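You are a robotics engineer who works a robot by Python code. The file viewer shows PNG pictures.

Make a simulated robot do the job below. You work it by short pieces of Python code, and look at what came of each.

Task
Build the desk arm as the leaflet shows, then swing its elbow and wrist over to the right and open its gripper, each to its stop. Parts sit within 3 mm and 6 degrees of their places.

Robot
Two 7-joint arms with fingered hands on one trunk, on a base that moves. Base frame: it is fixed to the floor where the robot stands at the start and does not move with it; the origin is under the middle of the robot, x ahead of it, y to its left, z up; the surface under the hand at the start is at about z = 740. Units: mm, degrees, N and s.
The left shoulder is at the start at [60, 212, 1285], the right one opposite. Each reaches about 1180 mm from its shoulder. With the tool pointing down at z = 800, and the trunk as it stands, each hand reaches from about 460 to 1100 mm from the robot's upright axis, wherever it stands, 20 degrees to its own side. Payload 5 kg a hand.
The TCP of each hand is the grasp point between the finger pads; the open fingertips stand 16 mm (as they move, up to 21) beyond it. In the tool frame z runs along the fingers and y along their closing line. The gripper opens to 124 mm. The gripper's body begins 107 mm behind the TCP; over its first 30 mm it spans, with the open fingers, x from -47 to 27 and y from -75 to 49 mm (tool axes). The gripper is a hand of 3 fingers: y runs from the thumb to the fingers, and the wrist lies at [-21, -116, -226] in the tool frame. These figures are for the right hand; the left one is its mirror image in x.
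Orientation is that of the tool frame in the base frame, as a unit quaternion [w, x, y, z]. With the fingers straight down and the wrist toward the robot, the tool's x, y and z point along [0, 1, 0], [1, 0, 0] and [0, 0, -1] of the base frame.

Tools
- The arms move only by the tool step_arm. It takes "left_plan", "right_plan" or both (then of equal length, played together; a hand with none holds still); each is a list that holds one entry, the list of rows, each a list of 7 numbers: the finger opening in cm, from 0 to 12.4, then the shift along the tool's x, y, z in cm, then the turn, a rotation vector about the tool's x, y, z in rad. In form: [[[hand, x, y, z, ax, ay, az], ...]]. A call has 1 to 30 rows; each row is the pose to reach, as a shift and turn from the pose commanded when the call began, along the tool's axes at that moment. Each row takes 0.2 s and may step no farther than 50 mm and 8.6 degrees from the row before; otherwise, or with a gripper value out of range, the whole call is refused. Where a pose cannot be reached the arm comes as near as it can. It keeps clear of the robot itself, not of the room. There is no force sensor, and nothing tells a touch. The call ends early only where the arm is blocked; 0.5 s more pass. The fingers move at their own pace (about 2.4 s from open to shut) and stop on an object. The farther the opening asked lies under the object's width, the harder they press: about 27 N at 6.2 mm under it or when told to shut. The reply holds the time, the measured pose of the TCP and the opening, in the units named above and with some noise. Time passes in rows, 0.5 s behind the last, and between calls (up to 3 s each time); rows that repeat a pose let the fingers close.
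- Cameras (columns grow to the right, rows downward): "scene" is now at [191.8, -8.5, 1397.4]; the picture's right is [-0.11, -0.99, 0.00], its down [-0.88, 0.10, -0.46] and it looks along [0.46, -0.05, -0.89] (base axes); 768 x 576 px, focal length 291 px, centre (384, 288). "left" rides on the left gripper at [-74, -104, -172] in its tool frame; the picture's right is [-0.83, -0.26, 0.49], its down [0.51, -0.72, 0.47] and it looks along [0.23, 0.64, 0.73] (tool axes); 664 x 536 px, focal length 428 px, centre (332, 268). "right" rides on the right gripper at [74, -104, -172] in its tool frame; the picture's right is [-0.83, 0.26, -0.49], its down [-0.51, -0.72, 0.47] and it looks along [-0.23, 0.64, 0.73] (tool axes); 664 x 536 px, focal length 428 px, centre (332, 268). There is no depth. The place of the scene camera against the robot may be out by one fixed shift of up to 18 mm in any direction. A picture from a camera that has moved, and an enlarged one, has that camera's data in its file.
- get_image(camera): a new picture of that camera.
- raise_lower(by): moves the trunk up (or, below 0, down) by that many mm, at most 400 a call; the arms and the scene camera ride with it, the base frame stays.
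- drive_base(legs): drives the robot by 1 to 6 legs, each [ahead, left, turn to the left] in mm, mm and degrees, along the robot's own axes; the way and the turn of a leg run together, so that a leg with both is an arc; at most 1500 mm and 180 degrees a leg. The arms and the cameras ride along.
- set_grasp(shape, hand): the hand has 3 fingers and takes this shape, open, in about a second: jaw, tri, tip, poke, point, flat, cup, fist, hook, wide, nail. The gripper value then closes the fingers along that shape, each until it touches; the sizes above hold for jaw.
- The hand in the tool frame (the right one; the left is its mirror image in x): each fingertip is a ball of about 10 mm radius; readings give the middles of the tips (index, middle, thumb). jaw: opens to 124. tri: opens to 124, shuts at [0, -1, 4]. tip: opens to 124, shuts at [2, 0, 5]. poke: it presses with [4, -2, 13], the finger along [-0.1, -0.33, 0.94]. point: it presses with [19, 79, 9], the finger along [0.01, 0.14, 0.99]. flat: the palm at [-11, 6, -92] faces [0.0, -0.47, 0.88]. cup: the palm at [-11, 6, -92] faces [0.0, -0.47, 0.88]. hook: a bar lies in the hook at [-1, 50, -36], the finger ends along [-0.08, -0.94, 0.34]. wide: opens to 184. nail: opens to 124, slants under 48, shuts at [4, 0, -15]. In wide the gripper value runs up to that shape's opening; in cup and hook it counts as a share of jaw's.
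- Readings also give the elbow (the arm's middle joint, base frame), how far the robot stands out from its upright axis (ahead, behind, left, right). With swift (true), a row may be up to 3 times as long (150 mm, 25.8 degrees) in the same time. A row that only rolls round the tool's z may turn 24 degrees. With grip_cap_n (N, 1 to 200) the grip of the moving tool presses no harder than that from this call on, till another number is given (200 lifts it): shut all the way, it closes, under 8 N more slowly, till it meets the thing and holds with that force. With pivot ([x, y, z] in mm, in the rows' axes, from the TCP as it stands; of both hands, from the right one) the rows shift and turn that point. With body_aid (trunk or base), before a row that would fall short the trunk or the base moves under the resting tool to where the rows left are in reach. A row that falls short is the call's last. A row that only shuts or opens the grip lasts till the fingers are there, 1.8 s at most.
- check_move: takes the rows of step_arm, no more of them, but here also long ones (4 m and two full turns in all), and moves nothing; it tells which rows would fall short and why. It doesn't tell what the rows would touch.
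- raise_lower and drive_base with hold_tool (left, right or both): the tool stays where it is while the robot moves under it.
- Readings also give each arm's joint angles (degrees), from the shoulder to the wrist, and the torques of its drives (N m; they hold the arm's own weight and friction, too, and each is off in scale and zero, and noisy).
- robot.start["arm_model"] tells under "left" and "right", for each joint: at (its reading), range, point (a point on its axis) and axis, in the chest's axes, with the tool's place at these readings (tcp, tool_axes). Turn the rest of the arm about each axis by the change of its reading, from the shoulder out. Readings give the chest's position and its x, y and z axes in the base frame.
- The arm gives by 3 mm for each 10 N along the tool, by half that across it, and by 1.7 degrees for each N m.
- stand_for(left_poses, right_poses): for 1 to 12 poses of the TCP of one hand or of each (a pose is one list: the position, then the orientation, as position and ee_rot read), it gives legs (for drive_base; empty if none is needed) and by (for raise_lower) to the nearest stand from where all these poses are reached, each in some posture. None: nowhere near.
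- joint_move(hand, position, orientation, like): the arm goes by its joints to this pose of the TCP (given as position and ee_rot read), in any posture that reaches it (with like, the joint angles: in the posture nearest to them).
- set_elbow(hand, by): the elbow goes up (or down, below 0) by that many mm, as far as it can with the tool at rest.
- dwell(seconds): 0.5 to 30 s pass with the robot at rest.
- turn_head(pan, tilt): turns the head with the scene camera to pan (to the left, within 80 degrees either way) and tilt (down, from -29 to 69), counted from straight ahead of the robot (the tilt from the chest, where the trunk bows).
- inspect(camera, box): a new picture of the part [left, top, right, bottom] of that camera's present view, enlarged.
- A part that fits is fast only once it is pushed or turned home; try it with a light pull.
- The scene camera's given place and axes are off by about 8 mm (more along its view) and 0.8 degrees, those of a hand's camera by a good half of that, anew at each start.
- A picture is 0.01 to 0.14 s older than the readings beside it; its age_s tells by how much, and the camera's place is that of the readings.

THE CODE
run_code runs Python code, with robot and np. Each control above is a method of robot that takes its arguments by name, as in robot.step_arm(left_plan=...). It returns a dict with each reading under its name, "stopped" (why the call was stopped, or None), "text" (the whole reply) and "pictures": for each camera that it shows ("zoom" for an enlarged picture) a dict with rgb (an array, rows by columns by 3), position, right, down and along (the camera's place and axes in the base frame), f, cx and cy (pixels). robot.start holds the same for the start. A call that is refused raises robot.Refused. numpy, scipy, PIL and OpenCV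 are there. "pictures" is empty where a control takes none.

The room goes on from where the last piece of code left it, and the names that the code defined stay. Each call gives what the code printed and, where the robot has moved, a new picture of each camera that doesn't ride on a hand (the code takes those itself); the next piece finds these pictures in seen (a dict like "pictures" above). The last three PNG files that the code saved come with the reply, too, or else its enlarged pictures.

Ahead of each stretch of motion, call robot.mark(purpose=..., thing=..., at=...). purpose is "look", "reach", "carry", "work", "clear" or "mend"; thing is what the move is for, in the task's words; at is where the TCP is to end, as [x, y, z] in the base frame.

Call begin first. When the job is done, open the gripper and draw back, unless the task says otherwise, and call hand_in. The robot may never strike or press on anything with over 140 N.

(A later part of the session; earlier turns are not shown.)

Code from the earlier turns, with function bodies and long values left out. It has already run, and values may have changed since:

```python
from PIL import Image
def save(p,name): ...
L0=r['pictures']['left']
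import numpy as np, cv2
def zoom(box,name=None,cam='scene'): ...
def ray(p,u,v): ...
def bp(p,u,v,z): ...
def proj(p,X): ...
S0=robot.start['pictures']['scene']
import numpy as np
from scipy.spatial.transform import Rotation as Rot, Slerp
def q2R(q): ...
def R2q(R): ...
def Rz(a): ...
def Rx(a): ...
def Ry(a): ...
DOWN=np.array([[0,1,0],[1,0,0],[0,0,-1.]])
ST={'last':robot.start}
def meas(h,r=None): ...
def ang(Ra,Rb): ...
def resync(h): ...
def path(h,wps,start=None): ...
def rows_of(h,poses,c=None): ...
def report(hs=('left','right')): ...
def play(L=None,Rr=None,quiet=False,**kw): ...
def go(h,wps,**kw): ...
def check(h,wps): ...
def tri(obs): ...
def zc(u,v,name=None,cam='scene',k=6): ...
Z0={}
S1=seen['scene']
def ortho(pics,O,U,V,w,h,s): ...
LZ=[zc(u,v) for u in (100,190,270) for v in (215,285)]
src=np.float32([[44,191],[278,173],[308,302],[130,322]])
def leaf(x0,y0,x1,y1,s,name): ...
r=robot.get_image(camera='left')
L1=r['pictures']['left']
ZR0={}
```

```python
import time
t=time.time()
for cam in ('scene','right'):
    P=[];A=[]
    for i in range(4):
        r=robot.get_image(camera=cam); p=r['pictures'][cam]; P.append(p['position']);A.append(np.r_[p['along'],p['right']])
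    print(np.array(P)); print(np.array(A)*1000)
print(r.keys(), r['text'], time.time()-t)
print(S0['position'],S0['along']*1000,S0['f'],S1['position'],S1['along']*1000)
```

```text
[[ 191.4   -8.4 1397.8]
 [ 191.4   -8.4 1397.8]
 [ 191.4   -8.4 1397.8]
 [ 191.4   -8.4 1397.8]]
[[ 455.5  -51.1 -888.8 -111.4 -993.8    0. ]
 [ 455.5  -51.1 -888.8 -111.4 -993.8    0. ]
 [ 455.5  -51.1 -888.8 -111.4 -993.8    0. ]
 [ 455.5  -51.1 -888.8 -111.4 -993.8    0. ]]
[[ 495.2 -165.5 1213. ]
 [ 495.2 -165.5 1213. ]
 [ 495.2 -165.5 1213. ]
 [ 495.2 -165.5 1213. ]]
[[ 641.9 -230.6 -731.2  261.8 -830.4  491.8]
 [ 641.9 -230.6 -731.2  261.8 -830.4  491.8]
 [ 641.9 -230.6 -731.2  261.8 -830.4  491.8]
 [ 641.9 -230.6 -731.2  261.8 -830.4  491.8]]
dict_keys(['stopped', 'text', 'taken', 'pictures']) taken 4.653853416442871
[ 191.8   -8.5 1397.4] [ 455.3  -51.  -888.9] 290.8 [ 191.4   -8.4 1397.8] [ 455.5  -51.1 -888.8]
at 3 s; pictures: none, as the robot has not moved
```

```python
from scipy.optimize import least_squares
from scipy import ndimage as ndi
def gray(p): return p['rgb'].astype(float).mean(2)
def blob(p,u,v,rad,dark=False,thr=None):
    g=gray(p); H,W=g.shape
    y0,y1,x0,x1=max(int(v-rad),0),min(int(v+rad)+1,H),max(int(u-rad),0),min(int(u+rad)+1,W)
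    s=g[y0:y1,x0:x1]
    c=np.median(g[int(v)-1:int(v)+2,int(u)-1:int(u)+2]); bg=np.median(np.r_[s[0],s[-1],s[:,0],s[:,-1]])
    t=thr if thr is not None else (c+bg)/2
    m=(s<t) if (dark or c<bg) else (s>t)
    lab,_=ndi.label(m); m=ndi.binary_fill_holes(lab==lab[int(v)-y0,int(u)-x0])
    yy,xx=np.nonzero(m)
    return np.array([xx.mean()+x0+.5,yy.mean()+y0+.5]),int(m.sum())
def crop(p,u,v,rad,k=4,gam=1.0,marks=None):
    im=p['rgb']; M=np.float32([[k,0,-(u-rad)*k+0.5*k-0.5],[0,k,-(v-rad)*k+0.5*k-0.5]])
    o=cv2.warpAffine(im,M,(int(2*rad*k),int(2*rad*k)),flags=cv2.INTER_CUBIC)
    o=(255*(o/255.)**gam).astype(np.uint8)
    for m in (marks if marks is not None else []):
        c=(int(round((m[0]-(u-rad))*k*16-8)),int(round((m[1]-(v-rad))*k*16-8))); cv2.circle(o,c,40,(255,0,0),1,cv2.LINE_AA,4)
    return o
def mosaic(ims,name,cols=4):
    h=max(i.shape[0] for i in ims); w=max(i.shape[1] for i in ims); rows=(len(ims)+cols-1)//cols
    o=np.zeros((rows*h,min(cols,len(ims))*w,3),np.uint8)
    for k,i in enumerate(ims): o[(k//cols)*h:(k//cols)*h+i.shape[0],(k%cols)*w:(k%cols)*w+i.shape[1]]=i
    Image.fromarray(o).save(name)
OBS=[]  # (cam, stand, pic, name, u, v, sigma_px)
def addobs(cam,stand,p,name,uv,sig=1.0):
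    OBS.append(dict(cam=cam,stand=stand,p={k:v for k,v in p.items() if k!='rgb'},name=name,uv=np.array(uv,float),sig=sig))
ims=[]
for cam,p,lst in [('scene',Z0['grip'],[('capM',193,243,15),('gM',527,210,18),('gL',625,328,18),('gS',668,459,18)]),
                  ('scene',Z0['wrist'],[('capS',157,116,14),('pinion',436,333,12)]),
                  ('scene',Z0['plate'],[('sBL',178,214,9),('sBR',533,102,9),('sFR',583,333,9),('sFL',206,461,9)]),
                  ('right',ZR0['a'],[('capM',513,133,20)]),
                  ('right',ZR0['b'],[('gM',487,138,18),('gL',485,304,18),('gS',428,470,18)])]:
    for n,u,v,rad in lst:
        c,a=blob(p,u,v,rad); print(cam,n,c,a); ims.append(crop(p,c[0],c[1],25,4,marks=[c])); addobs(cam,0,p,n,c)
mosaic(ims,'a.png',5)
save(Z0['cap'],'b.png')
```

```text
scene capM [193.83 243.11] 219
scene gM [526.89 211.05] 194
scene gL [625.53 329.25] 220
scene gS [669.39 459.76] 256
scene capS [157.53 116.28] 147
scene pinion [436.5  333.83] 143
scene sBL [178.66 214.57] 70
scene sBR [533.36 101.67] 64
scene sFR [583.05 334.1 ] 78
scene sFL [206.1 462.1] 86
right capM [513.33 134.06] 430
right gM [486.89 138.48] 197
right gL [485.59 304.99] 247
right gS [428.28 470.74] 328
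at 3 s; pictures: a.png, b.png
```

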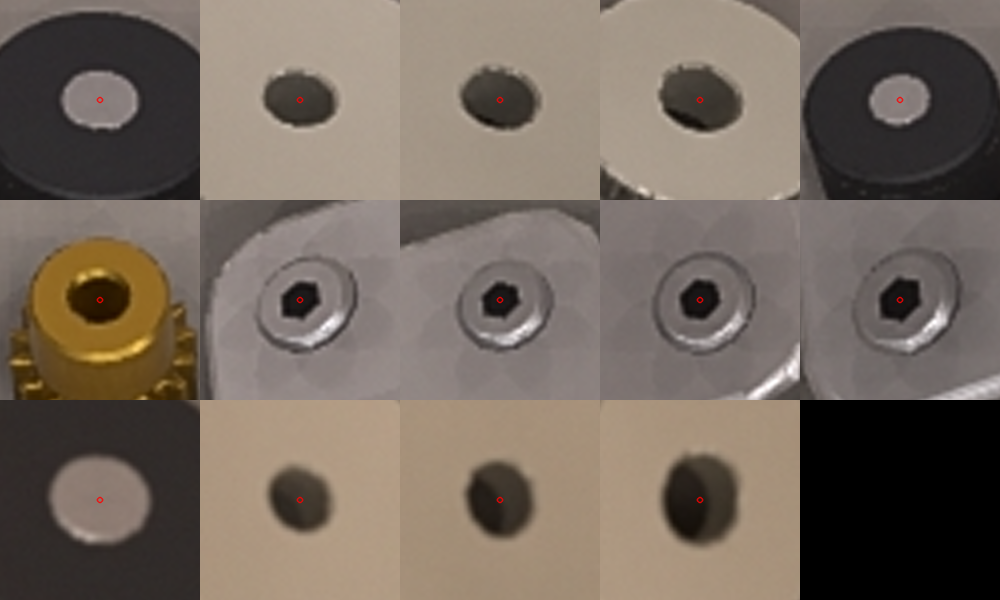

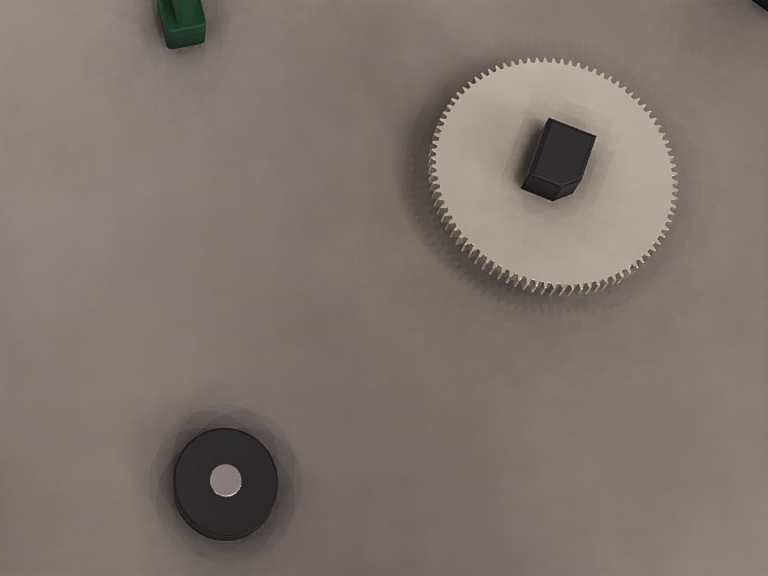

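```python
def tips(h,r=None):
    r=r or ST['last']; p,R=meas(h,r); return p+np.array(r[h+'_fingertips'])@R.T
def draw(p,polys=(),pts=(),balls=(),gam=1.0,k=1):
    o=(255*(p['rgb']/255.)**gam).astype(np.uint8)
    if k!=1: o=cv2.resize(o,None,fx=k,fy=k,interpolation=cv2.INTER_CUBIC)
    o=np.ascontiguousarray(o)
    f=lambda X:((proj(p,np.array(X,float))*k-0.5)*16).round().astype(np.int32)
    cols=[(255,0,0),(0,255,0),(0,160,255),(255,255,0),(255,0,255)]
    for i,P in enumerate(polys):
        c=cols[0]
        if isinstance(P,tuple): P,c=P[0],cols[P[1]]
        cv2.polylines(o,[f(P).reshape(-1,1,2)],False,c,1,cv2.LINE_AA,4)
    for X in pts: cv2.circle(o,tuple(int(a) for a in f(X)),40,(0,255,0),1,cv2.LINE_AA,4)
    for X,rad in balls:
        d=np.array(X)-p['position']; n=d/np.linalg.norm(d); a=np.cross(n,[0.1,0.2,1]); a/=np.linalg.norm(a); b=np.cross(n,a)
        t=np.linspace(0,2*np.pi,40); cv2.polylines(o,[f(X+rad*(np.cos(t)[:,None]*a+np.sin(t)[:,None]*b)).reshape(-1,1,2)],False,(255,255,0),1,cv2.LINE_AA,4)
    return o
def sv(im,name): Image.fromarray(im).save(name)
sv(draw(Z0['rtip'],balls=[(X,10) for X in tips('right',robot.start)],gam=.7),'a.png')
sv(draw(Z0['ltip'],balls=[(X,10) for X in tips('left',robot.start)],gam=.7),'b.png')
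sv(draw(ZR0['c'],balls=[(X,10) for X in tips('right')],gam=.7),'c.png')
```

```text
at 3 s; pictures: a.png, b.png, c.png
```

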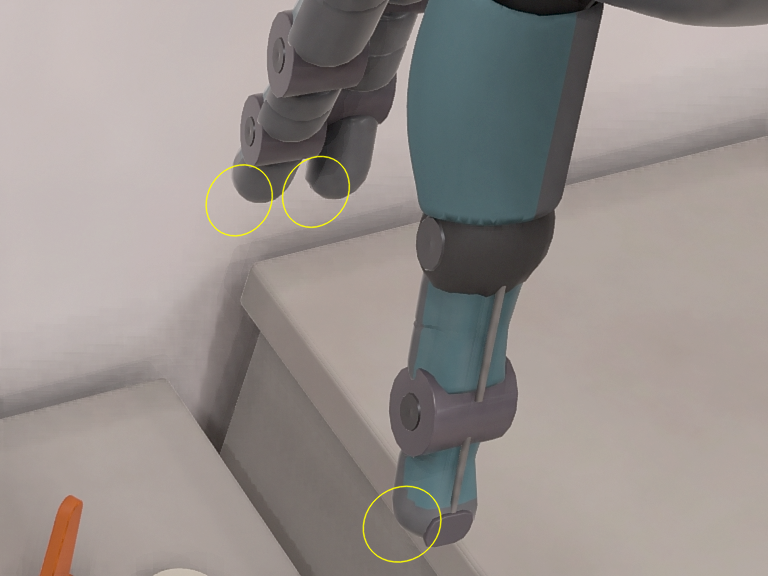

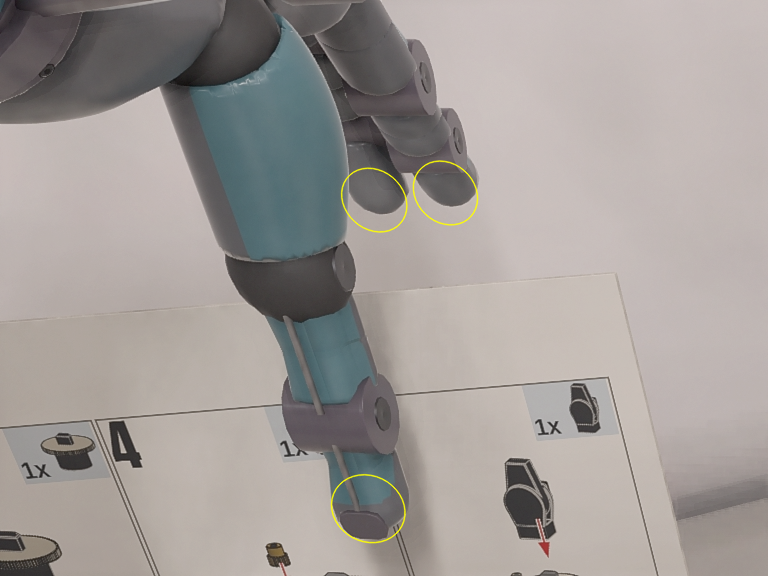

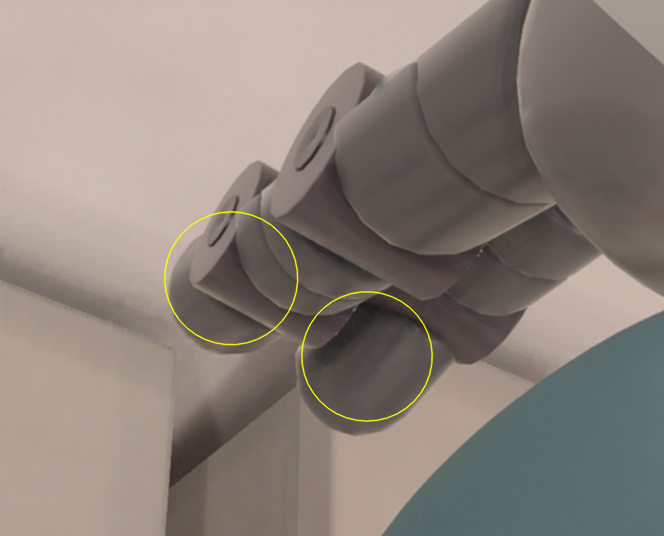

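```python
KNOWN={}
for h,p,uvs in [('right',Z0['rtip'],[(263,172),(336,168),(435,500)]),('left',Z0['ltip'],[(447,177),(377,184),(370,503)])]:
    for i,(X,uv) in enumerate(zip(tips(h,robot.start),uvs)):
        KNOWN[f'{h}tip{i}_0']=(X,0.7); addobs('scene',0,p,f'{h}tip{i}_0',uv,4)
for i,uv in enumerate([(232,289),(359,371)]):
    KNOWN[f'righttip{i}_1']=(tips('right')[i],0.7); addobs('right',0,ZR0['c'],f'righttip{i}_1',uv,5)
c,a=blob(L0,561,352,7); print(c,a); addobs('left',0,L0,'capS',c,0.5)
addobs('left',0,L0,'leafTR',(463.5,277),0.7); addobs('scene',0,Z0['ltip'],'leafTR',(616,273),1.5)
addobs('scene',0,Z0['ltip'],'frameTR',(609.5,377.5),1.5); addobs('left',0,L0,'frameTR',(476,345),0.7)
CAL={c:np.zeros(6) for c in ('scene','left','right')}; STAND={0:np.zeros(3)}
def corr(p,cam,cal=None,stand=None,piv=None):
    x=(CAL if cal is None else cal)[cam]
    Rc=np.stack([p['right'],p['down'],p['along']],1); u,_,vt=np.linalg.svd(Rc); Rc=u@vt
    pos=p['position']+Rc@x[:3]; Rc=Rc@Rot.from_rotvec(np.radians(x[3:])).as_matrix()
    if stand is not None and np.any(stand):
        Q=Rz(stand[2]); c0=np.array([500,0,0.]); pos=c0+Q@(pos-c0)+[stand[0],stand[1],0]; Rc=Q@Rc
    q=dict(p); q.update(position=pos,right=Rc[:,0],down=Rc[:,1],along=Rc[:,2]); return q
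PTS={}; EXTRA=[]
def BA(verbose=True,pose_sig=0.3):
    names=sorted({o['name'] for o in OBS}); cams=list(CAL); stands=sorted({o['stand'] for o in OBS}); ref=ST.get('stand',0)
    x0=[CAL[c] for c in cams]+[STAND.get(s,np.zeros(3)) for s in stands]
    for n in names:
        if n not in PTS:
            ob=[o for o in OBS if o['name']==n]
            PTS[n]=KNOWN[n][0] if n in KNOWN else bp(corr(ob[0]['p'],ob[0]['cam']),*ob[0]['uv'],760)
        x0.append(PTS[n])
    x0=np.concatenate(x0)
    def un(x):
        cal={c:x[6*i:6*i+6] for i,c in enumerate(cams)}; k=6*len(cams)
        st={s:x[k+3*i:k+3*i+3] for i,s in enumerate(stands)}; k+=3*len(stands)
        return cal,st,{n:x[k+3*i:k+3*i+3] for i,n in enumerate(names)}
    def res(x):
        cal,st,P=un(x); r=[]
        for o in OBS:
            q=corr(o['p'],o['cam'],cal,st[o['stand']]); X=P[o['name']]
            s=np.hypot(o['sig'],pose_sig*q['f']/np.linalg.norm(X-q['position']))
            r.append((proj(q,X)-o['uv'])/s)
        for c in cams: r.append(cal[c]/(np.array([10,10,12,.6,.6,.6]) if c=='scene' else np.array([3,3,4,.4,.4,.4])))
        for s in stands: r.append(st[s]/(np.array([.01,.01,.001]) if s==ref else np.array([2,2,.2])))
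        for n in names:
            r.append((P[n]-KNOWN[n][0])/KNOWN[n][1] if n in KNOWN else (P[n]-[500,0,760])/np.array([2000,2000,300.]))
        for f in EXTRA: r.append(np.atleast_1d(f(P)))
        return np.concatenate(r)
    s=least_squares(res,x0,loss='soft_l1',f_scale=2,x_scale='jac'); cal,st,P=un(s.x); CAL.update(cal); STAND.update(st); PTS.update(P)
    sd=np.sqrt(np.diag(np.linalg.inv(s.jac.T@s.jac))); cs,ss,Ps=un(sd)
    for c in cams: print(c,cal[c],'+-',cs[c])
    print('stands',st,'rms',np.sqrt(np.mean(s.fun[:2*len(OBS)]**2)))
    if verbose:
        for n in names:
            if n not in KNOWN: print(n,P[n],'+-',Ps[n])
    for i,o in enumerate(OBS):
        e=s.fun[2*i:2*i+2]
        if np.abs(e).max()>2.2: print('  out',i,o['cam'],o['name'],e)
EXTRA+=[lambda P:(np.array([P[n][2] for n in ('sBR','sFR','sFL')])-P['sBL'][2])/0.1, lambda P:(P['sBL'][2]-752)/8,
        lambda P:(np.array([P[n][2] for n in ('gM','gS')])-P['gL'][2])/1.0,
        lambda P:[(np.linalg.norm(P['sBL']-P['sFR'])-np.linalg.norm(P['sBR']-P['sFL']))/.2,(np.linalg.norm(P['sBL']-P['sBR'])-np.linalg.norm(P['sFR']-P['sFL']))/.2,(np.linalg.norm(P['sBL']-P['sFL'])-np.linalg.norm(P['sBR']-P['sFR']))/.2]]
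BA()
print(np.linalg.norm(PTS['sBL']-PTS['sBR']),np.linalg.norm(PTS['sBL']-PTS['sFL']))
d=PTS['sBL']-PTS['sBR']+PTS['sFL']-PTS['sFR']; print('yaw',np.degrees(np.arctan2(d[1],d[0]))-90)
```

```text
[560.1  352.83] 55
scene [-5.25  2.96  8.92  0.05 -0.06  0.29] +- [3.28 2.68 1.84 0.27 0.25 0.16]
left [ 0.98 -1.1   0.13  0.03  0.04 -0.01] +- [2.41 1.67 3.91 0.32 0.38 0.35]
right [ 0.48 -1.63  0.02  0.03 -0.01  0.01] +- [1.54 1.56 3.49 0.29 0.3  0.26]
stands {0: array([ 0., -0., -0.])} rms 0.25999382674808785
capM [ 748.17 -134.83  756.51] +- [5.66 1.66 7.15]
capS [684.41 101.01 766.59] +- [6.33 1.62 8.38]
frameTR [630.  149.2 986.6] +- [4.99 2.   4.88]
gL [ 678.86 -325.49  750.7 ] +- [5.09 3.84 7.57]
gM [ 754.59 -297.63  750.57] +- [6.06 3.57 7.66]
gS [ 605.4  -325.25  750.84] +- [4.2  3.78 7.49]
leafTR [ 645.51  139.44 1012.74] +- [5.73 1.84 4.87]
pinion [562.63 -10.94 760.83] +- [175.7    3.69 298.84]
sBL [406.   310.06 752.03] +- [3.13 4.27 7.99]
sBR [434.86 180.59 752.03] +- [3.35 2.66 7.99]
sFL [315.87 289.97 752.03] +- [2.29 4.14 7.99]
sFR [344.73 160.5  752.03] +- [2.42 2.57 7.99]
132.64260103393997 92.34382289630761
yaw 12.565196623872808
at 3 s; pictures: none, as the robot has not moved
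```

```python
def C(p,cam='scene',st=None): return corr(p,cam,None,STAND.get(st) if st is not None else None)
def grid(p,u,v,rad,k=4,gam=.6,step=20):
    o=np.ascontiguousarray(crop(p,u,v,rad,k,gam))
    for x in range(int(np.ceil((u-rad)/step))*step,int(u+rad),step):
        X=int((x-(u-rad))*k); cv2.line(o,(X,0),(X,8),(255,255,0),1); cv2.putText(o,str(x),(X-12,20),0,.38,(255,255,0),1,cv2.LINE_AA)
        for y in range(int(np.ceil((v-rad)/step))*step,int(v+rad),step):
            Y=int((y-(v-rad))*k); cv2.circle(o,(X,Y),1,(0,255,255),-1)
    for y in range(int(np.ceil((v-rad)/step))*step,int(v+rad),step):
        Y=int((y-(v-rad))*k); cv2.line(o,(0,Y),(8,Y),(255,255,0),1); cv2.putText(o,str(y),(10,Y+4),0,.38,(255,255,0),1,cv2.LINE_AA)
    return o
mosaic([grid(Z0['shoulder'],230,335,140,3),grid(Z0['elbow'],470,140,140,3)],'a.png')
mosaic([grid(Z0['wrist'],315,178,100,4),grid(Z0['grip'],298,320,100,4)],'b.png')
mosaic([grid(Z0['plate'],400,270,100,4),grid(Z0['shoulder'],495,278,100,4)],'c.png')
```

```text
at 3 s; pictures: a.png, b.png, c.png
```

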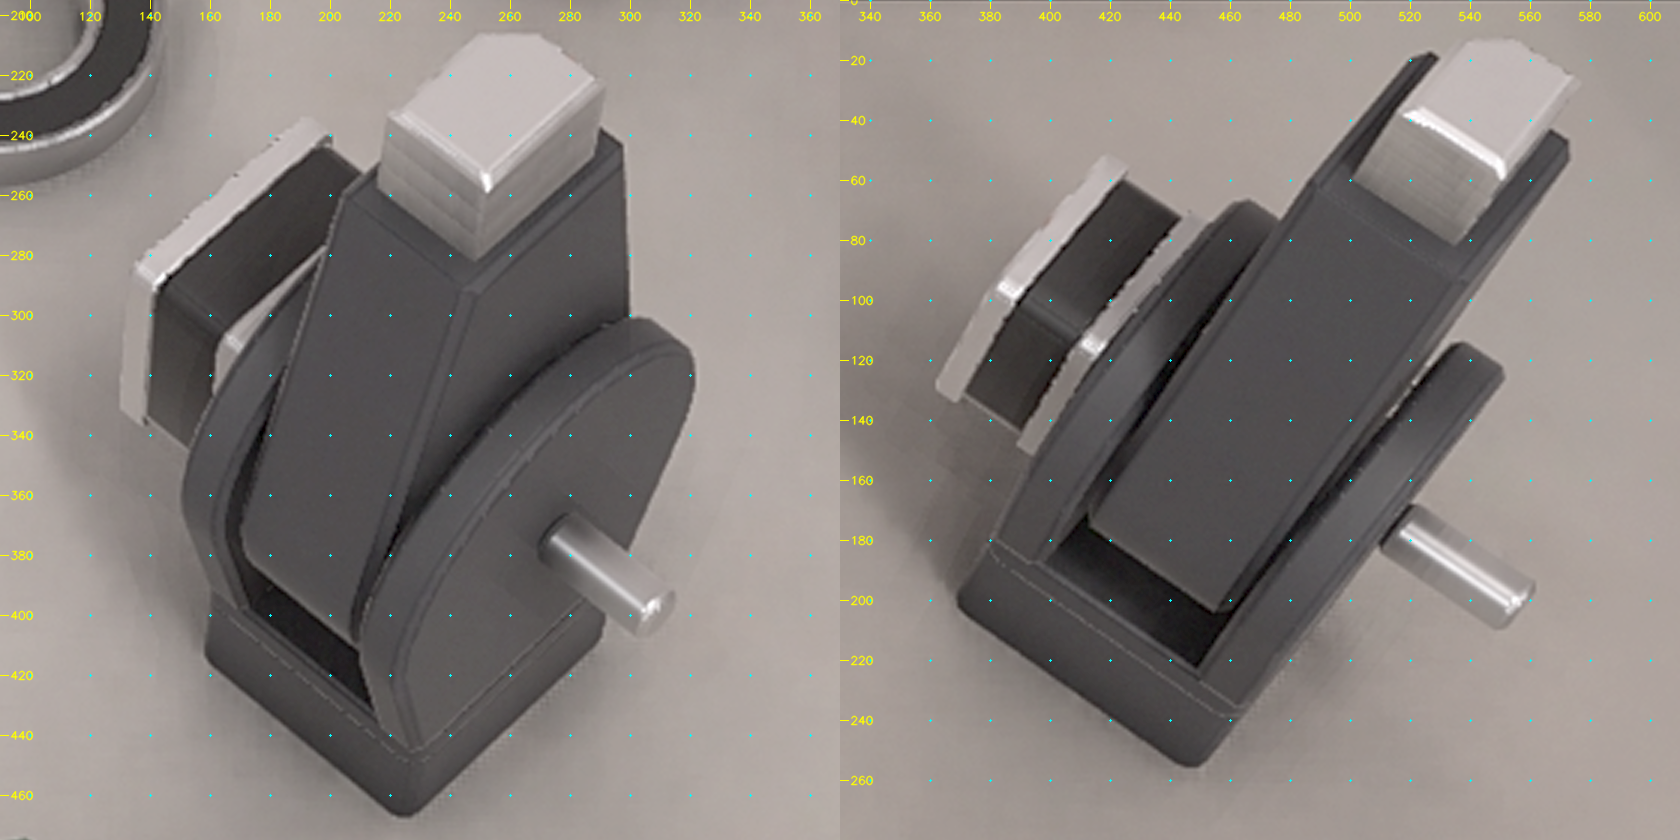

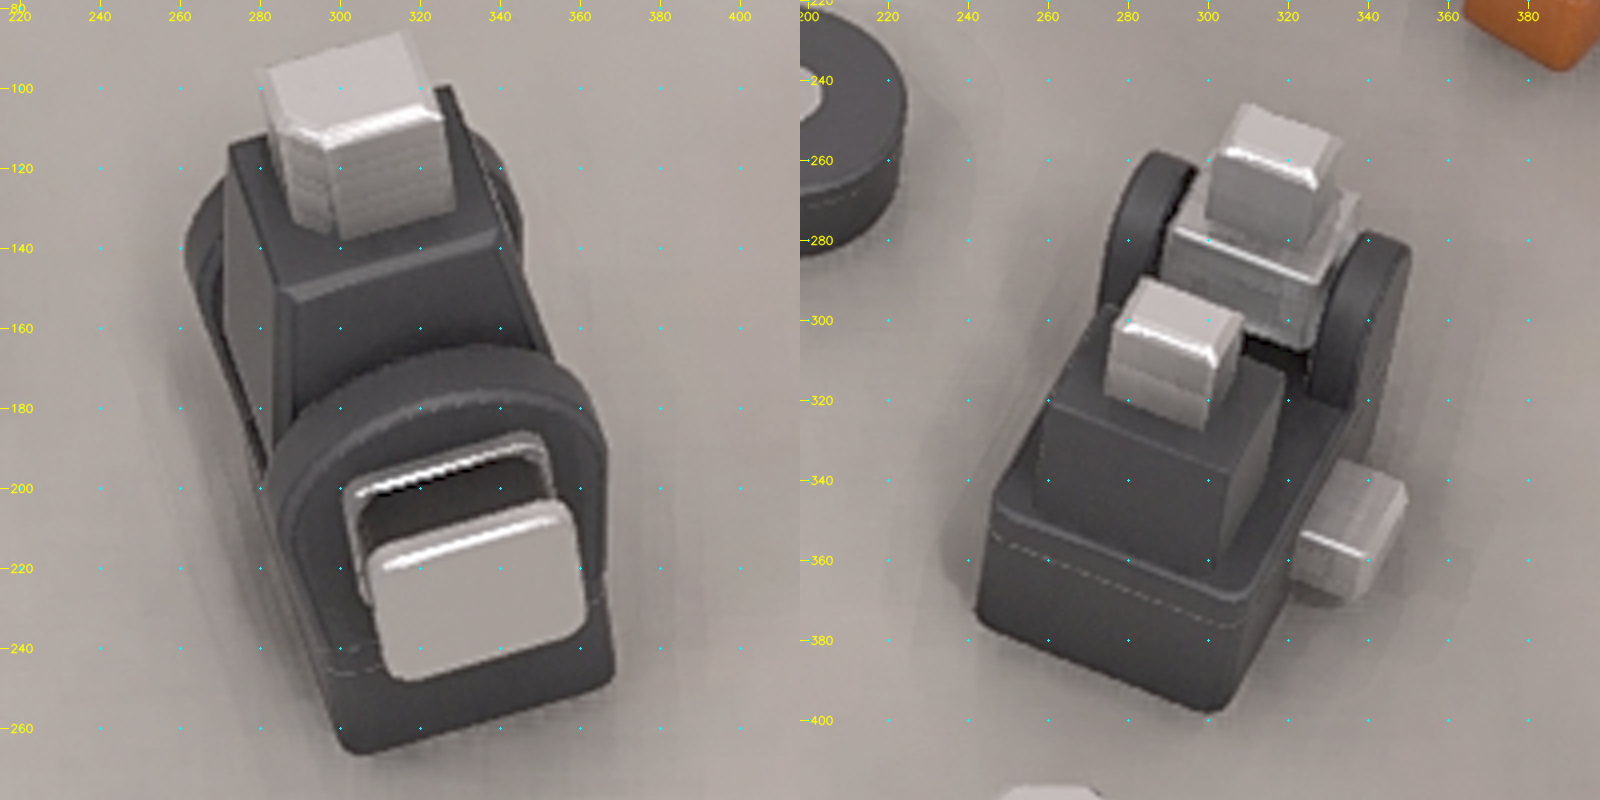

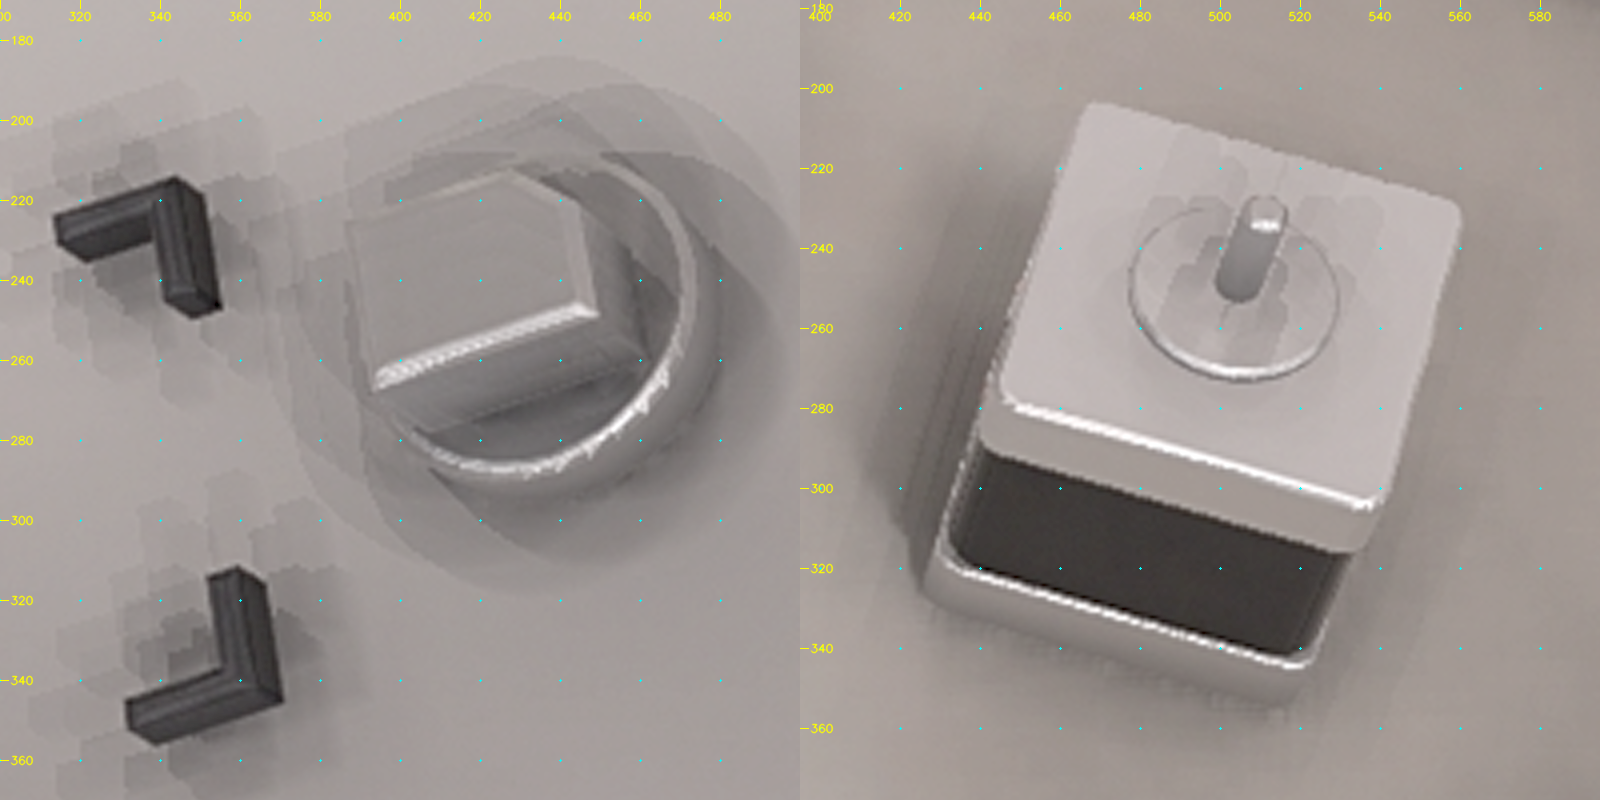

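```python
ZT=741
def seg(p,a,b,z,label=''):
    A,B=bp(p,*a,z),bp(p,*b,z); d=B-A
    print(f'{label}: A{A[:2]} B{B[:2]} len {np.linalg.norm(d):.1f} dir {np.degrees(np.arctan2(d[1],d[0])):.1f}'); return A,B
def height(p,uv,xy):
    o,d=ray(p,*uv); t=((np.array(xy[:2])-o[:2])@d[:2])/(d[:2]@d[:2]); X=o+t*d; return X[2],np.linalg.norm(X[:2]-xy[:2])
p=C(Z0['shoulder'])
seg(p,(225,469),(157,413),ZT,'sh base depth (->back)');seg(p,(225,469),(292,406),ZT,'sh base width (->right)')
p=C(Z0['elbow'])
seg(p,(449,258),(368,201),ZT,'el base depth')
p=C(Z0['wrist'])
seg(p,(370,249),(302,268),ZT,'wr base back edge(->right)')
p=C(Z0['grip'])
seg(p,(303,400),(241,374),ZT,'gr base depth')
p=C(Z0['shoulder'])
seg(p,(443,281),(541,307),ZT+40,'motor front');seg(p,(443,281),(466,202),ZT+40,'motor left')
p=C(Z0['elbow'])
seg(p,(219,358),(266,374),ZT+62,'tt peg left edge');seg(p,(219,358),(205,408),ZT+62,'tt peg front edge')
p=C(Z0['wrist'])
seg(p,(238,387),(274,385),ZT+18,'blue far');seg(p,(238,387),(240,441),ZT+18,'blue long')
seg(p,(546,529),(583,523),ZT,'green near')
p=C(Z0['grip'])
seg(p,(388,238),(364,222),ZT,'orange a');seg(p,(388,238),(416,211),ZT,'orange b')
mosaic([grid(Z0['wrist'],260,425,60,6),grid(Z0['wrist'],560,470,65,6),grid(Z0['grip'],395,170,75,5)],'a.png')
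```

```text
sh base depth (->back): A[ 525.37 -114.57] B[555.45 -90.14] len 38.8 dir 39.1
sh base width (->right): A[ 525.37 -114.57] B[ 552.11 -147.91] len 42.7 dir -51.3
el base depth: A[ 462.64 -295.95] B[ 491.95 -269.97] len 39.2 dir 41.6
wr base back edge(->right): A[620.78  13.84] B[614.41  44.2 ] len 31.0 dir 101.9
gr base depth: A[ 663.75 -173.27] B[ 681.69 -147.58] len 31.3 dir 55.1
motor front: A[ 581.77 -212.15] B[ 564.4  -249.51] len 41.2 dir -114.9
motor left: A[ 581.77 -212.15] B[ 620.29 -230.72] len 42.8 dir -25.7
tt peg left edge: A[ 408.  -174.9] B[ 400.05 -190.19] len 17.2 dir -117.5
tt peg front edge: A[ 408.  -174.9] B[ 390.   -165.76] len 20.2 dir 153.1
blue far: A[548.09  72.42] B[547.3   57.67] len 14.8 dir -93.1
blue long: A[548.09  72.42] B[523.09  72.67] len 25.0 dir 179.4
green near: A[478.02 -46.58] B[478.9  -61.82] len 15.3 dir -86.7
orange a: A[ 753.94 -231.5 ] B[ 765.25 -222.01] len 14.8 dir 40.0
orange b: A[ 753.94 -231.5 ] B[ 769.16 -248.52] len 22.8 dir -48.2
at 3 s; pictures: none, as the robot has not moved
```

```python
AM=robot.start['arm_model']
def rodr(a,t):
    K=np.array([[0,-a[2],a[1]],[a[2],0,-a[0]],[-a[1],a[0],0]]); return np.eye(3)+np.sin(t)*K+(1-np.cos(t))*K@K
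for h in AM:
    m=AM[h]; m['A']=np.array(m['axis'])/np.linalg.norm(m['axis'],axis=1)[:,None]; m['P']=np.array(m['point']); m['q0']=np.array(m['at']); m['rng']=np.array(m['range'])
    T=np.array(m['tool_axes']).T; u,_,vt=np.linalg.svd(T); m['T']=u@vt
def chest(r=None):
    r=r or ST['last']; return np.array(r['chest position']),np.array(r['chest axes']).T
def fk(h,q,ch,jac=False):
    m=AM[h]; R=ch[1].copy(); t=ch[0].copy(); pts=[];axs=[]
    for i in range(7):
        pts.append(R@m['P'][i]+t); axs.append(R@m['A'][i])
        Q=rodr(m['A'][i],np.radians(q[i]-m['q0'][i])); t=t+R@(m['P'][i]-Q@m['P'][i]); R=R@Q
    p=R@np.array(m['tcp'])+t; pts=np.array(pts); axs=np.array(axs)
    if jac: return p,R@m['T'],pts,np.vstack([np.cross(axs,p-pts).T,axs.T*200])
    return p,R@m['T'],pts
for h in AM:
    p,R,pts=fk(h,ST['last'][h+'_joint angles'],chest()); print(h,p,meas(h)[0],ang(R,meas(h)[1]),pts[3],ST['last'][h+'_elbow'],pts[5], np.linalg.norm(pts[3]-pts[1]),np.linalg.norm(pts[5]-pts[3]))
def ik(h,p,R,q,ch,it=60,mg=3,center=0.0):
    m=AM[h]; lo,hi=m['rng'][:,0]+mg,m['rng'][:,1]-mg; q=np.array(q,float); mid=(lo+hi)/2; half=(hi-lo)/2
    for k in range(it):
        pp,RR,pts,J=fk(h,q,ch,True); e=np.r_[p-pp,200*Rot.from_matrix(R@RR.T).as_rotvec()]
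        if np.linalg.norm(e)<0.2 and (center==0 or k>8): break
        w=np.ones(7)
        for _ in range(3):
            Jw=J*w; Jp=Jw.T@np.linalg.inv(Jw@Jw.T+25*np.eye(6)); dq=np.degrees(w*(Jp@e))
            if center and k<it-10: 
                g=-((q-mid)/half)**7*center*w; dq+=w*(g-Jp@Jw@g)
            dq*=min(1,15/np.abs(dq).max()); bad=((q+dq<lo)|(q+dq>hi))&(w>0)
            if not bad.any(): break
            w[bad]=0
        q=np.clip(q+dq,lo,hi)
    pp,RR,pts=fk(h,q,ch); return q,np.linalg.norm(p-pp)+200*np.radians(ang(R,RR)),pts
def margin(h,q): m=AM[h]; return np.minimum(q-m['rng'][:,0],m['rng'][:,1]-q).min()
def follow(h,poses,q,ch,center=6):
    out=[]
    for P in poses:
        q,e,pts=ik(h,P[0],P[1],q,ch,30,center=center); out.append((q,e,pts))
    return out
def Rd(phi): return Rz(phi)@DOWN
def chest_at(x,y,th,dz=0):
    c,R=chest(robot.start); return Rz(th)@(c+[0,0,dz])+[x,y,0],Rz(th)@R
def yawrange(h,p,ch,q):
    out=[]
    q0,e,_=ik(h,np.array(p,float),Rd(20),q,ch,100,center=6)
    for s in (1,-1):
        q=q0; ph=20
        while abs(ph)<260:
            q2,e,_=ik(h,np.array(p,float),Rd(ph+5*s),q,ch,40,center=6)
            if e>1: break
            q=q2; ph+=5*s
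        out.append((ph,q.round()))
    return out
qR=np.array(ST['last']['right_joint angles']); qRf=qR+[0,0,0,0,180,-2*qR[5],180]
ch=chest_at(-190,120,0)
for n,p in dict(asm=[383,214,800],asmhi=[383,214,1060],wrist=[635,30,800],tt=[395,-175,790],gM=[755,-298,755]).items():
    print(n,yawrange('right',p,ch,qR)); print('   flip',yawrange('right',p,ch,qRf))
```

```text
left [ 449.3   499.83 1088.75] [ 449.   500.4 1089. ] 0.18898518101472447 [  27.39  599.   1002.29] [28.6, 598.6, 1002.7] [ 332.86  521.88 1313.84] 479.71909782882443 443.0826458094362
right [ 600.6  -239.42 1040.37] [ 599.9 -241.1 1040.4] 0.13190158190846443 [ 260.23 -613.47 1118.46] [260.2, -617.3, 1118.5] [ 484.68 -261.02 1265.74] 479.81636387218884 443.0476610306131
asm [(80, array([ 120.,   20., -133.,  107., -114.,   13., -158.])), (-260, array([ 92.,  30., -95., 101., -90.,  46., 143.]))]
   flip [(255, array([ 108.,    0., -117.,   87.,   95.,  -99., -168.])), (-70, array([ 102.,    5., -111.,   97.,   67., -107.,  167.]))]
asmhi [(70, array([ 116.,   35.,  -94.,  119.,  -99.,   51., -162.])), (-260, array([ 126.,   31., -106.,  110.,  -62.,   45.,  146.]))]
   flip [(255, array([ 130.,    4., -109.,   96.,  114., -108., -169.])), (-110, array([ 159.,  -18., -143.,   94.,  150.,  -78.,  169.]))]
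wrist [(40, array([  98.,   37., -100.,   83., -109.,   34., -165.])), (-160, array([  98.,   -5., -108.,   14.,  -78.,  109.,   -1.]))]
   flip [(160, array([  96.,   -2.,  -84.,   10.,  100., -106., -148.])), (-140, array([ 107.,   -3., -137.,   32.,  122.,  -98.,  169.]))]
tt [(45, array([ 115.,   69., -128.,  114., -115.,   20., -168.])), (-260, array([ 87.,  64., -89.,  98., -66.,  58.,  99.]))]
   flip [(225, array([ 107.,   43., -115.,   99.,   89.,  -98., -167.])), (-105, array([  91.,   48.,  -96.,  108.,   61., -110.,  169.]))]
gM [(20, array([ 107.,   44., -121.,   58.,  -99.,   17., -161.])), (20, array([ 107.,   44., -121.,   58.,  -99.,   17., -161.]))]
   flip [(40, array([ 84.,  27., -43.,  24.,  84., -57., -63.])), (-90, array([ 88.,  12., -50.,  18.,  13., -80.,  99.]))]
at 3 s; pictures: none, as the robot has not moved
```

```python
def dirv(a): return np.array([np.cos(np.radians(a)),np.sin(np.radians(a)),0.])
p=C(Z0['shoulder'])
c=np.array([525.37,-114.57,0])+dirv(39)*19.4+dirv(-51)*21.3; print('sh center',c)
print('axle root',height(p,(277,374),c-dirv(39)*19.4),'peg top',height(p,(255,231),c))
z=height(p,(277,374),c-dirv(39)*19.4)[0]; seg(p,(277,374),(308.5,399),z,'axle'); seg(p,(302,406),(315,392),z,'axle dia')
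z=height(p,(255,231),c)[0]; seg(p,(252,260),(219,233),z,'peg depth');seg(p,(252,260),(292,223),z,'peg w')
print('link top',height(p,(249,254),c)); z=height(p,(249,254),c)[0]; seg(p,(245,294),(204,260),z,'link top depth');seg(p,(245,294),(298,244),z,'link top w')
p=C(Z0['elbow'])
c=np.array([462.64,-295.95,0])+dirv(41.6)*19.4+dirv(41.6-90)*19; print('el center',c)
print('axle root',height(p,(517,175),c-dirv(41.6)*19.4),'peg top',height(p,(546,35),c))
z=height(p,(517,175),c-dirv(41.6)*19.4)[0]; seg(p,(517,175),(555,202),z,'axle')
z=height(p,(546,35),c)[0]; seg(p,(551,60),(517,39),z,'peg depth');seg(p,(551,60),(577,25),z,'peg w')
z=height(p,(529,55),c)[0];print('link top',z); seg(p,(534,92),(487,62),z,'link top depth');seg(p,(534,92),(574,48),z,'link top w')
p=C(Z0['wrist'])
c=np.array([617.6,29,0])+dirv(12)*15.5; print('wr center',c,'peg top',height(p,(303,101),c), 'link top',height(p,(307,125),c))
p=C(Z0['grip'])
for n,a,b,z in [('gL',(566,322),(685,336),751),('gM',(482,206),(571,216),751),('gS',(634,456),(703,464),751),('capM',(162,243),(225,245),756),('bearing',(26,410),(144,405),750),('bearing in',(52,408),(120,406),750),('hole',(616,328),(635,330),751)]: seg(p,a,b,z,n)
p=C(Z0['cap']); seg(p,(174,482),(279,480),756,'capL'); seg(p,(433,160),(678,184),786,'tt')
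p=C(Z0['wrist']); seg(p,(134,118),(182,114),756,'capS'); seg(p,(419,333),(454,333),761,'pinion hub');seg(p,(413,352),(463,352),751,'pinion')
```

```text
sh center [ 553.85 -118.91    0.  ]
axle root (np.float64(793.5745451794738), np.float64(1.8820963395902996)) peg top (np.float64(870.3196981524474), np.float64(0.10786474562432409))
axle: A[ 538.11 -132.88] B[ 525.37 -143.18] len 16.4 dir -141.1
axle dia: A[ 522.54 -140.07] B[ 528.21 -146.31] len 8.4 dir -47.7
peg depth: A[ 541.54 -115.61] B[ 554.54 -105.77] len 16.3 dir 37.1
peg w: A[ 541.54 -115.61] B[ 555.79 -132.7 ] len 22.3 dir -50.2
link top (np.float64(855.7306872438212), np.float64(0.8333369749305838))
link top depth: A[ 536.91 -113.72] B[ 553.41 -101.24] len 20.7 dir 37.1
link top w: A[ 536.91 -113.72] B[ 556.39 -136.85] len 30.2 dir -49.9
el center [ 489.76 -297.28    0.  ]
axle root (np.float64(788.1128068136956), np.float64(0.9850424335949255)) peg top (np.float64(867.4696206657471), np.float64(0.5091630344132815))
axle: A[ 474.53 -310.82] B[ 461.43 -321.8 ] len 17.1 dir -140.0
peg depth: A[ 479.96 -295.49] B[ 489.71 -286.33] len 13.4 dir 43.2
peg w: A[ 479.96 -295.49] B[ 492.87 -309.01] len 18.7 dir -46.3
link top 853.2461913809534
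link top depth: A[ 475.62 -293.4 ] B[ 489.64 -280.51] len 19.0 dir 42.6
link top w: A[ 475.62 -293.4 ] B[ 491.7  -313.21] len 25.5 dir -50.9
wr center [632.76  32.22   0.  ] peg top (np.float64(832.9680207834783), np.float64(0.17409207940669838)) link top (np.float64(817.4583459014103), np.float64(0.2892446804677006))
gL: A[ 685.99 -299.2 ] B[ 671.6  -351.37] len 54.1 dir -105.4
gM: A[ 759.62 -276.84] B[ 748.43 -317.64] len 42.3 dir -105.3
gS: A[ 609.23 -310.24] B[ 601.49 -339.24] len 30.0 dir -104.9
capM: A[ 750.5  -120.04] B[ 745.79 -149.28] len 29.6 dir -99.1
bearing: A[666.39 -46.28] B[662.9  -99.35] len 53.2 dir -93.8
bearing in: A[666.12 -58.02] B[663.62 -88.54] len 30.6 dir -94.7
hole: A[ 679.86 -321.16] B[ 677.69 -329.53] len 8.6 dir -104.5
capL: A[306.04 -27.2 ] B[302.44 -63.99] len 37.0 dir -95.6
tt: A[ 403.05 -134.2 ] B[ 383.66 -220.57] len 88.5 dir -102.7
capS: A[693.03 113.32] B[692.73  91.84] len 21.5 dir -90.8
pinion hub: A[563.78  -3.74] B[562.07 -18.2 ] len 14.6 dir -96.7
pinion: A[560.77  -0.41] B[558.31 -21.28] len 21.0 dir -96.7
at 3 s; pictures: none, as the robot has not moved
```

```python
PSI=12.6; eb=dirv(PSI); er=dirv(PSI-90); ez=np.array([0,0,1.])
def Rh(roll,psi=None):
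    """tool z along e_b; roll 0 = thumb up, +90 = thumb on the right"""
    psi=PSI if psi is None else psi
    z=dirv(psi); r=dirv(psi-90); y=-(np.cos(np.radians(roll))*ez+np.sin(np.radians(roll))*r); return np.stack([np.cross(y,z),y,z],1)
A0=np.array([383,214,0.])
key=[('motor',[592,-240,765],Rd(-25)),('motorP',A0-er*53+[0,0,780],Rd(12.6)),('bear',[665,-73,752],Rd(10)),('tt',[393,-177,785],Rd(-80)),('ttP',A0+[0,0,800],Rd(50)),
('sh',[554,-119,840],Rd(39)),('gL',[679,-325,752],Rd(20)),('gLP',A0-eb*60+[0,0,857],Rh(60)),('capL',[304,-45,752],Rd(30)),('el',[490,-297,840],Rd(42)),('elP',A0+[0,0,1050],Rd(12.6)),
('gM',[755,-298,752],Rd(10)),('gMP',A0-eb*60+[0,0,967],Rh(60)),('wr',[633,32,805],Rd(12)),('wrP',A0+[0,0,1120],Rd(192.6)),('wr2',[633,32,805],Rd(192)),('wrP2',A0+[0,0,1120],Rd(12.6)),('capS',[693,102,752],Rd(10)),('gSP',A0-eb*60+[0,0,1072],Rh(60)),
('gr',[690,-175,755],Rd(-35)),('grP',A0+[0,0,1140],Rd(-77)),('blue',[535,65,755],Rd(0)),('blueP',A0-eb*60+[0,0,1120],Rh(90)),('or',[768,-236,780],Rd(42)),('orP',A0+[0,0,1220],Rd(12.6))]
qn=np.array([49.8,31,-16.8,125.1,26.5,-103.1,30.9])
print(AM['left']['axis'],AM['right']['axis'])
for st in [(-180,130,0)]:
    ch=chest_at(*st); print(st)
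    for n,p,R in key:
        best=None
        for s in (qRf,[70,40,-40,100,48,-70,56],[70,40,-40,100,90,-90,-100]):
            q,e,pts=ik('right',np.array(p,float),R,s,ch,80,center=1.5)
            sc=(e<1)*1000+margin('right',q)
            if q[5]<0 and (best is None or sc>best[0]): best=(sc,q,e,pts)
        if best: print(n,best[1].round(),round(best[2],1),'elbow',best[3][3].round(),'wrist',best[3][5].round())
        else: print(n,'none in branch')
```

```text
[[0.0, -1.0, 0.0], [0.6459, 0.0, 0.7634], [-0.6542, -0.5155, 0.5535], [0.1896, -0.8202, -0.5398], [-0.2223, 0.4996, -0.8372], [-0.2571, -0.8584, -0.4439], [-0.8653, -0.0001, 0.5013]] [[0.0, -1.0, 0.0], [-0.3875, 0.0, -0.9219], [0.4611, -0.8659, -0.1938], [-0.364, -0.3838, 0.8486], [0.2642, 0.8312, 0.4892], [-0.4164, 0.5559, -0.7194], [0.8655, 0.0002, -0.5008]]
(-180, 130, 0)
motor [ 57.  49. -47.  94.  24. -70.  64.] 0.0 elbow [  90. -422. 1021.] wrist [ 478. -210.  991.]
motorP [ 34.   4. -45. 114.  -9. -89.  32.] 0.0 elbow [  1. -85. 820.] wrist [ 263.  220. 1006.]
bear [ 67.  36. -54.  82.  37. -56.  30.] 0.0 elbow [ 174. -339. 1008.] wrist [ 555. -114.  978.]
tt [  82.   54.  -89.  117.   42. -108.  145.] 0.0 elbow [ 149. -444. 1123.] wrist [ 352.  -67. 1010.]
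ttP [ 63.  31. -67. 116.  35. -67.  24.] 0.0 elbow [ 166. -298.  967.] wrist [ 325.  112. 1025.]
sh [ 64.  53. -51. 100.  65. -55.  -3.] 0.0 elbow [ 103. -445. 1067.] wrist [ 478. -208. 1065.]
gL [ 67.  46. -46.  63.  71. -47. -17.] 0.0 elbow [ 141. -408. 1051.] wrist [ 578. -385.  977.]
gLP [  76.   40. -110.  131.  -37.  -54.  -24.] 0.0 elbow [ 185. -361. 1042.] wrist [124.  64. 933.]
capL [ 40.  62. -55. 130.  24. -53.  39.] 0.0 elbow [ -24. -488. 1049.] wrist [ 214. -121.  978.]
el [ 55.  70. -44.  98.  88. -48. -27.] 0.0 elbow [   1. -521. 1137.] wrist [ 418. -390. 1065.]
elP [  84.   22.  -64.  128.   38. -108.   69.] 0.0 elbow [ 288. -230. 1081.] wrist [ 275.  168. 1276.]
gM [ 69.  31. -30.  50.  50. -52. -13.] 0.0 elbow [ 204. -315. 1019.] wrist [ 645. -339.  977.]
gMP [ 112.   21. -142.  134.  -39.  -77.    7.] 66.6 elbow [ 335. -228. 1248.] wrist [143.  69. 981.]
wr [ 69.  32. -57.  91.  32. -65.  38.] 0.0 elbow [ 198. -312. 1009.] wrist [ 524.  -13. 1031.]
wrP [ 120.   14.  -91.   90.  130. -106. -112.] 0.0 elbow [ 350. -160. 1338.] wrist [ 491.  260. 1345.]
wr2 [  96.    3.  -89.   27.   91. -111. -167.] 0.0 elbow [ 340.  -68. 1148.] wrist [ 742.   77. 1030.]
wrP2 [  97.   23.  -65.  128.   50. -108.   75.] 0.0 elbow [ 319. -237. 1172.] wrist [ 275.  168. 1346.]
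capS [ 72.  21. -60.  74.  28. -60.  39.] 0.0 elbow [ 240. -219.  999.] wrist [583.  61. 978.]
gSP [  16.    1.  -26.  140.   27.  -56. -137.] 92.2 elbow [-146.  -75.  806.] wrist [ 170.   71. 1079.]
gr [ 67.  34. -51.  77.  18. -75.  70.] 0.0 elbow [ 186. -322. 1005.] wrist [ 583. -126.  981.]
grP [ 138.    7. -105.  106.  105. -109.  169.] 0.0 elbow [ 317. -105. 1483.] wrist [ 336.  322. 1365.]
blue [ 61.  32. -60. 103.  17. -75.  59.] 0.0 elbow [ 153. -310.  964.] wrist [419.  44. 981.]
blueP [ 121.   31. -139.  137.  -62.  -71.   41.] 103.0 elbow [ 302. -307. 1320.] wrist [ 193.   31. 1056.]
or [ 82.  29. -48.  36.  84. -57. -54.] 0.1 elbow [ 262. -292. 1085.] wrist [ 696. -329. 1005.]
orP [ 117.   26.  -72.  124.   67. -100.   80.] 0.0 elbow [ 324. -257. 1329.] wrist [ 275.  168. 1446.]
at 3 s; pictures: none, as the robot has not moved
```

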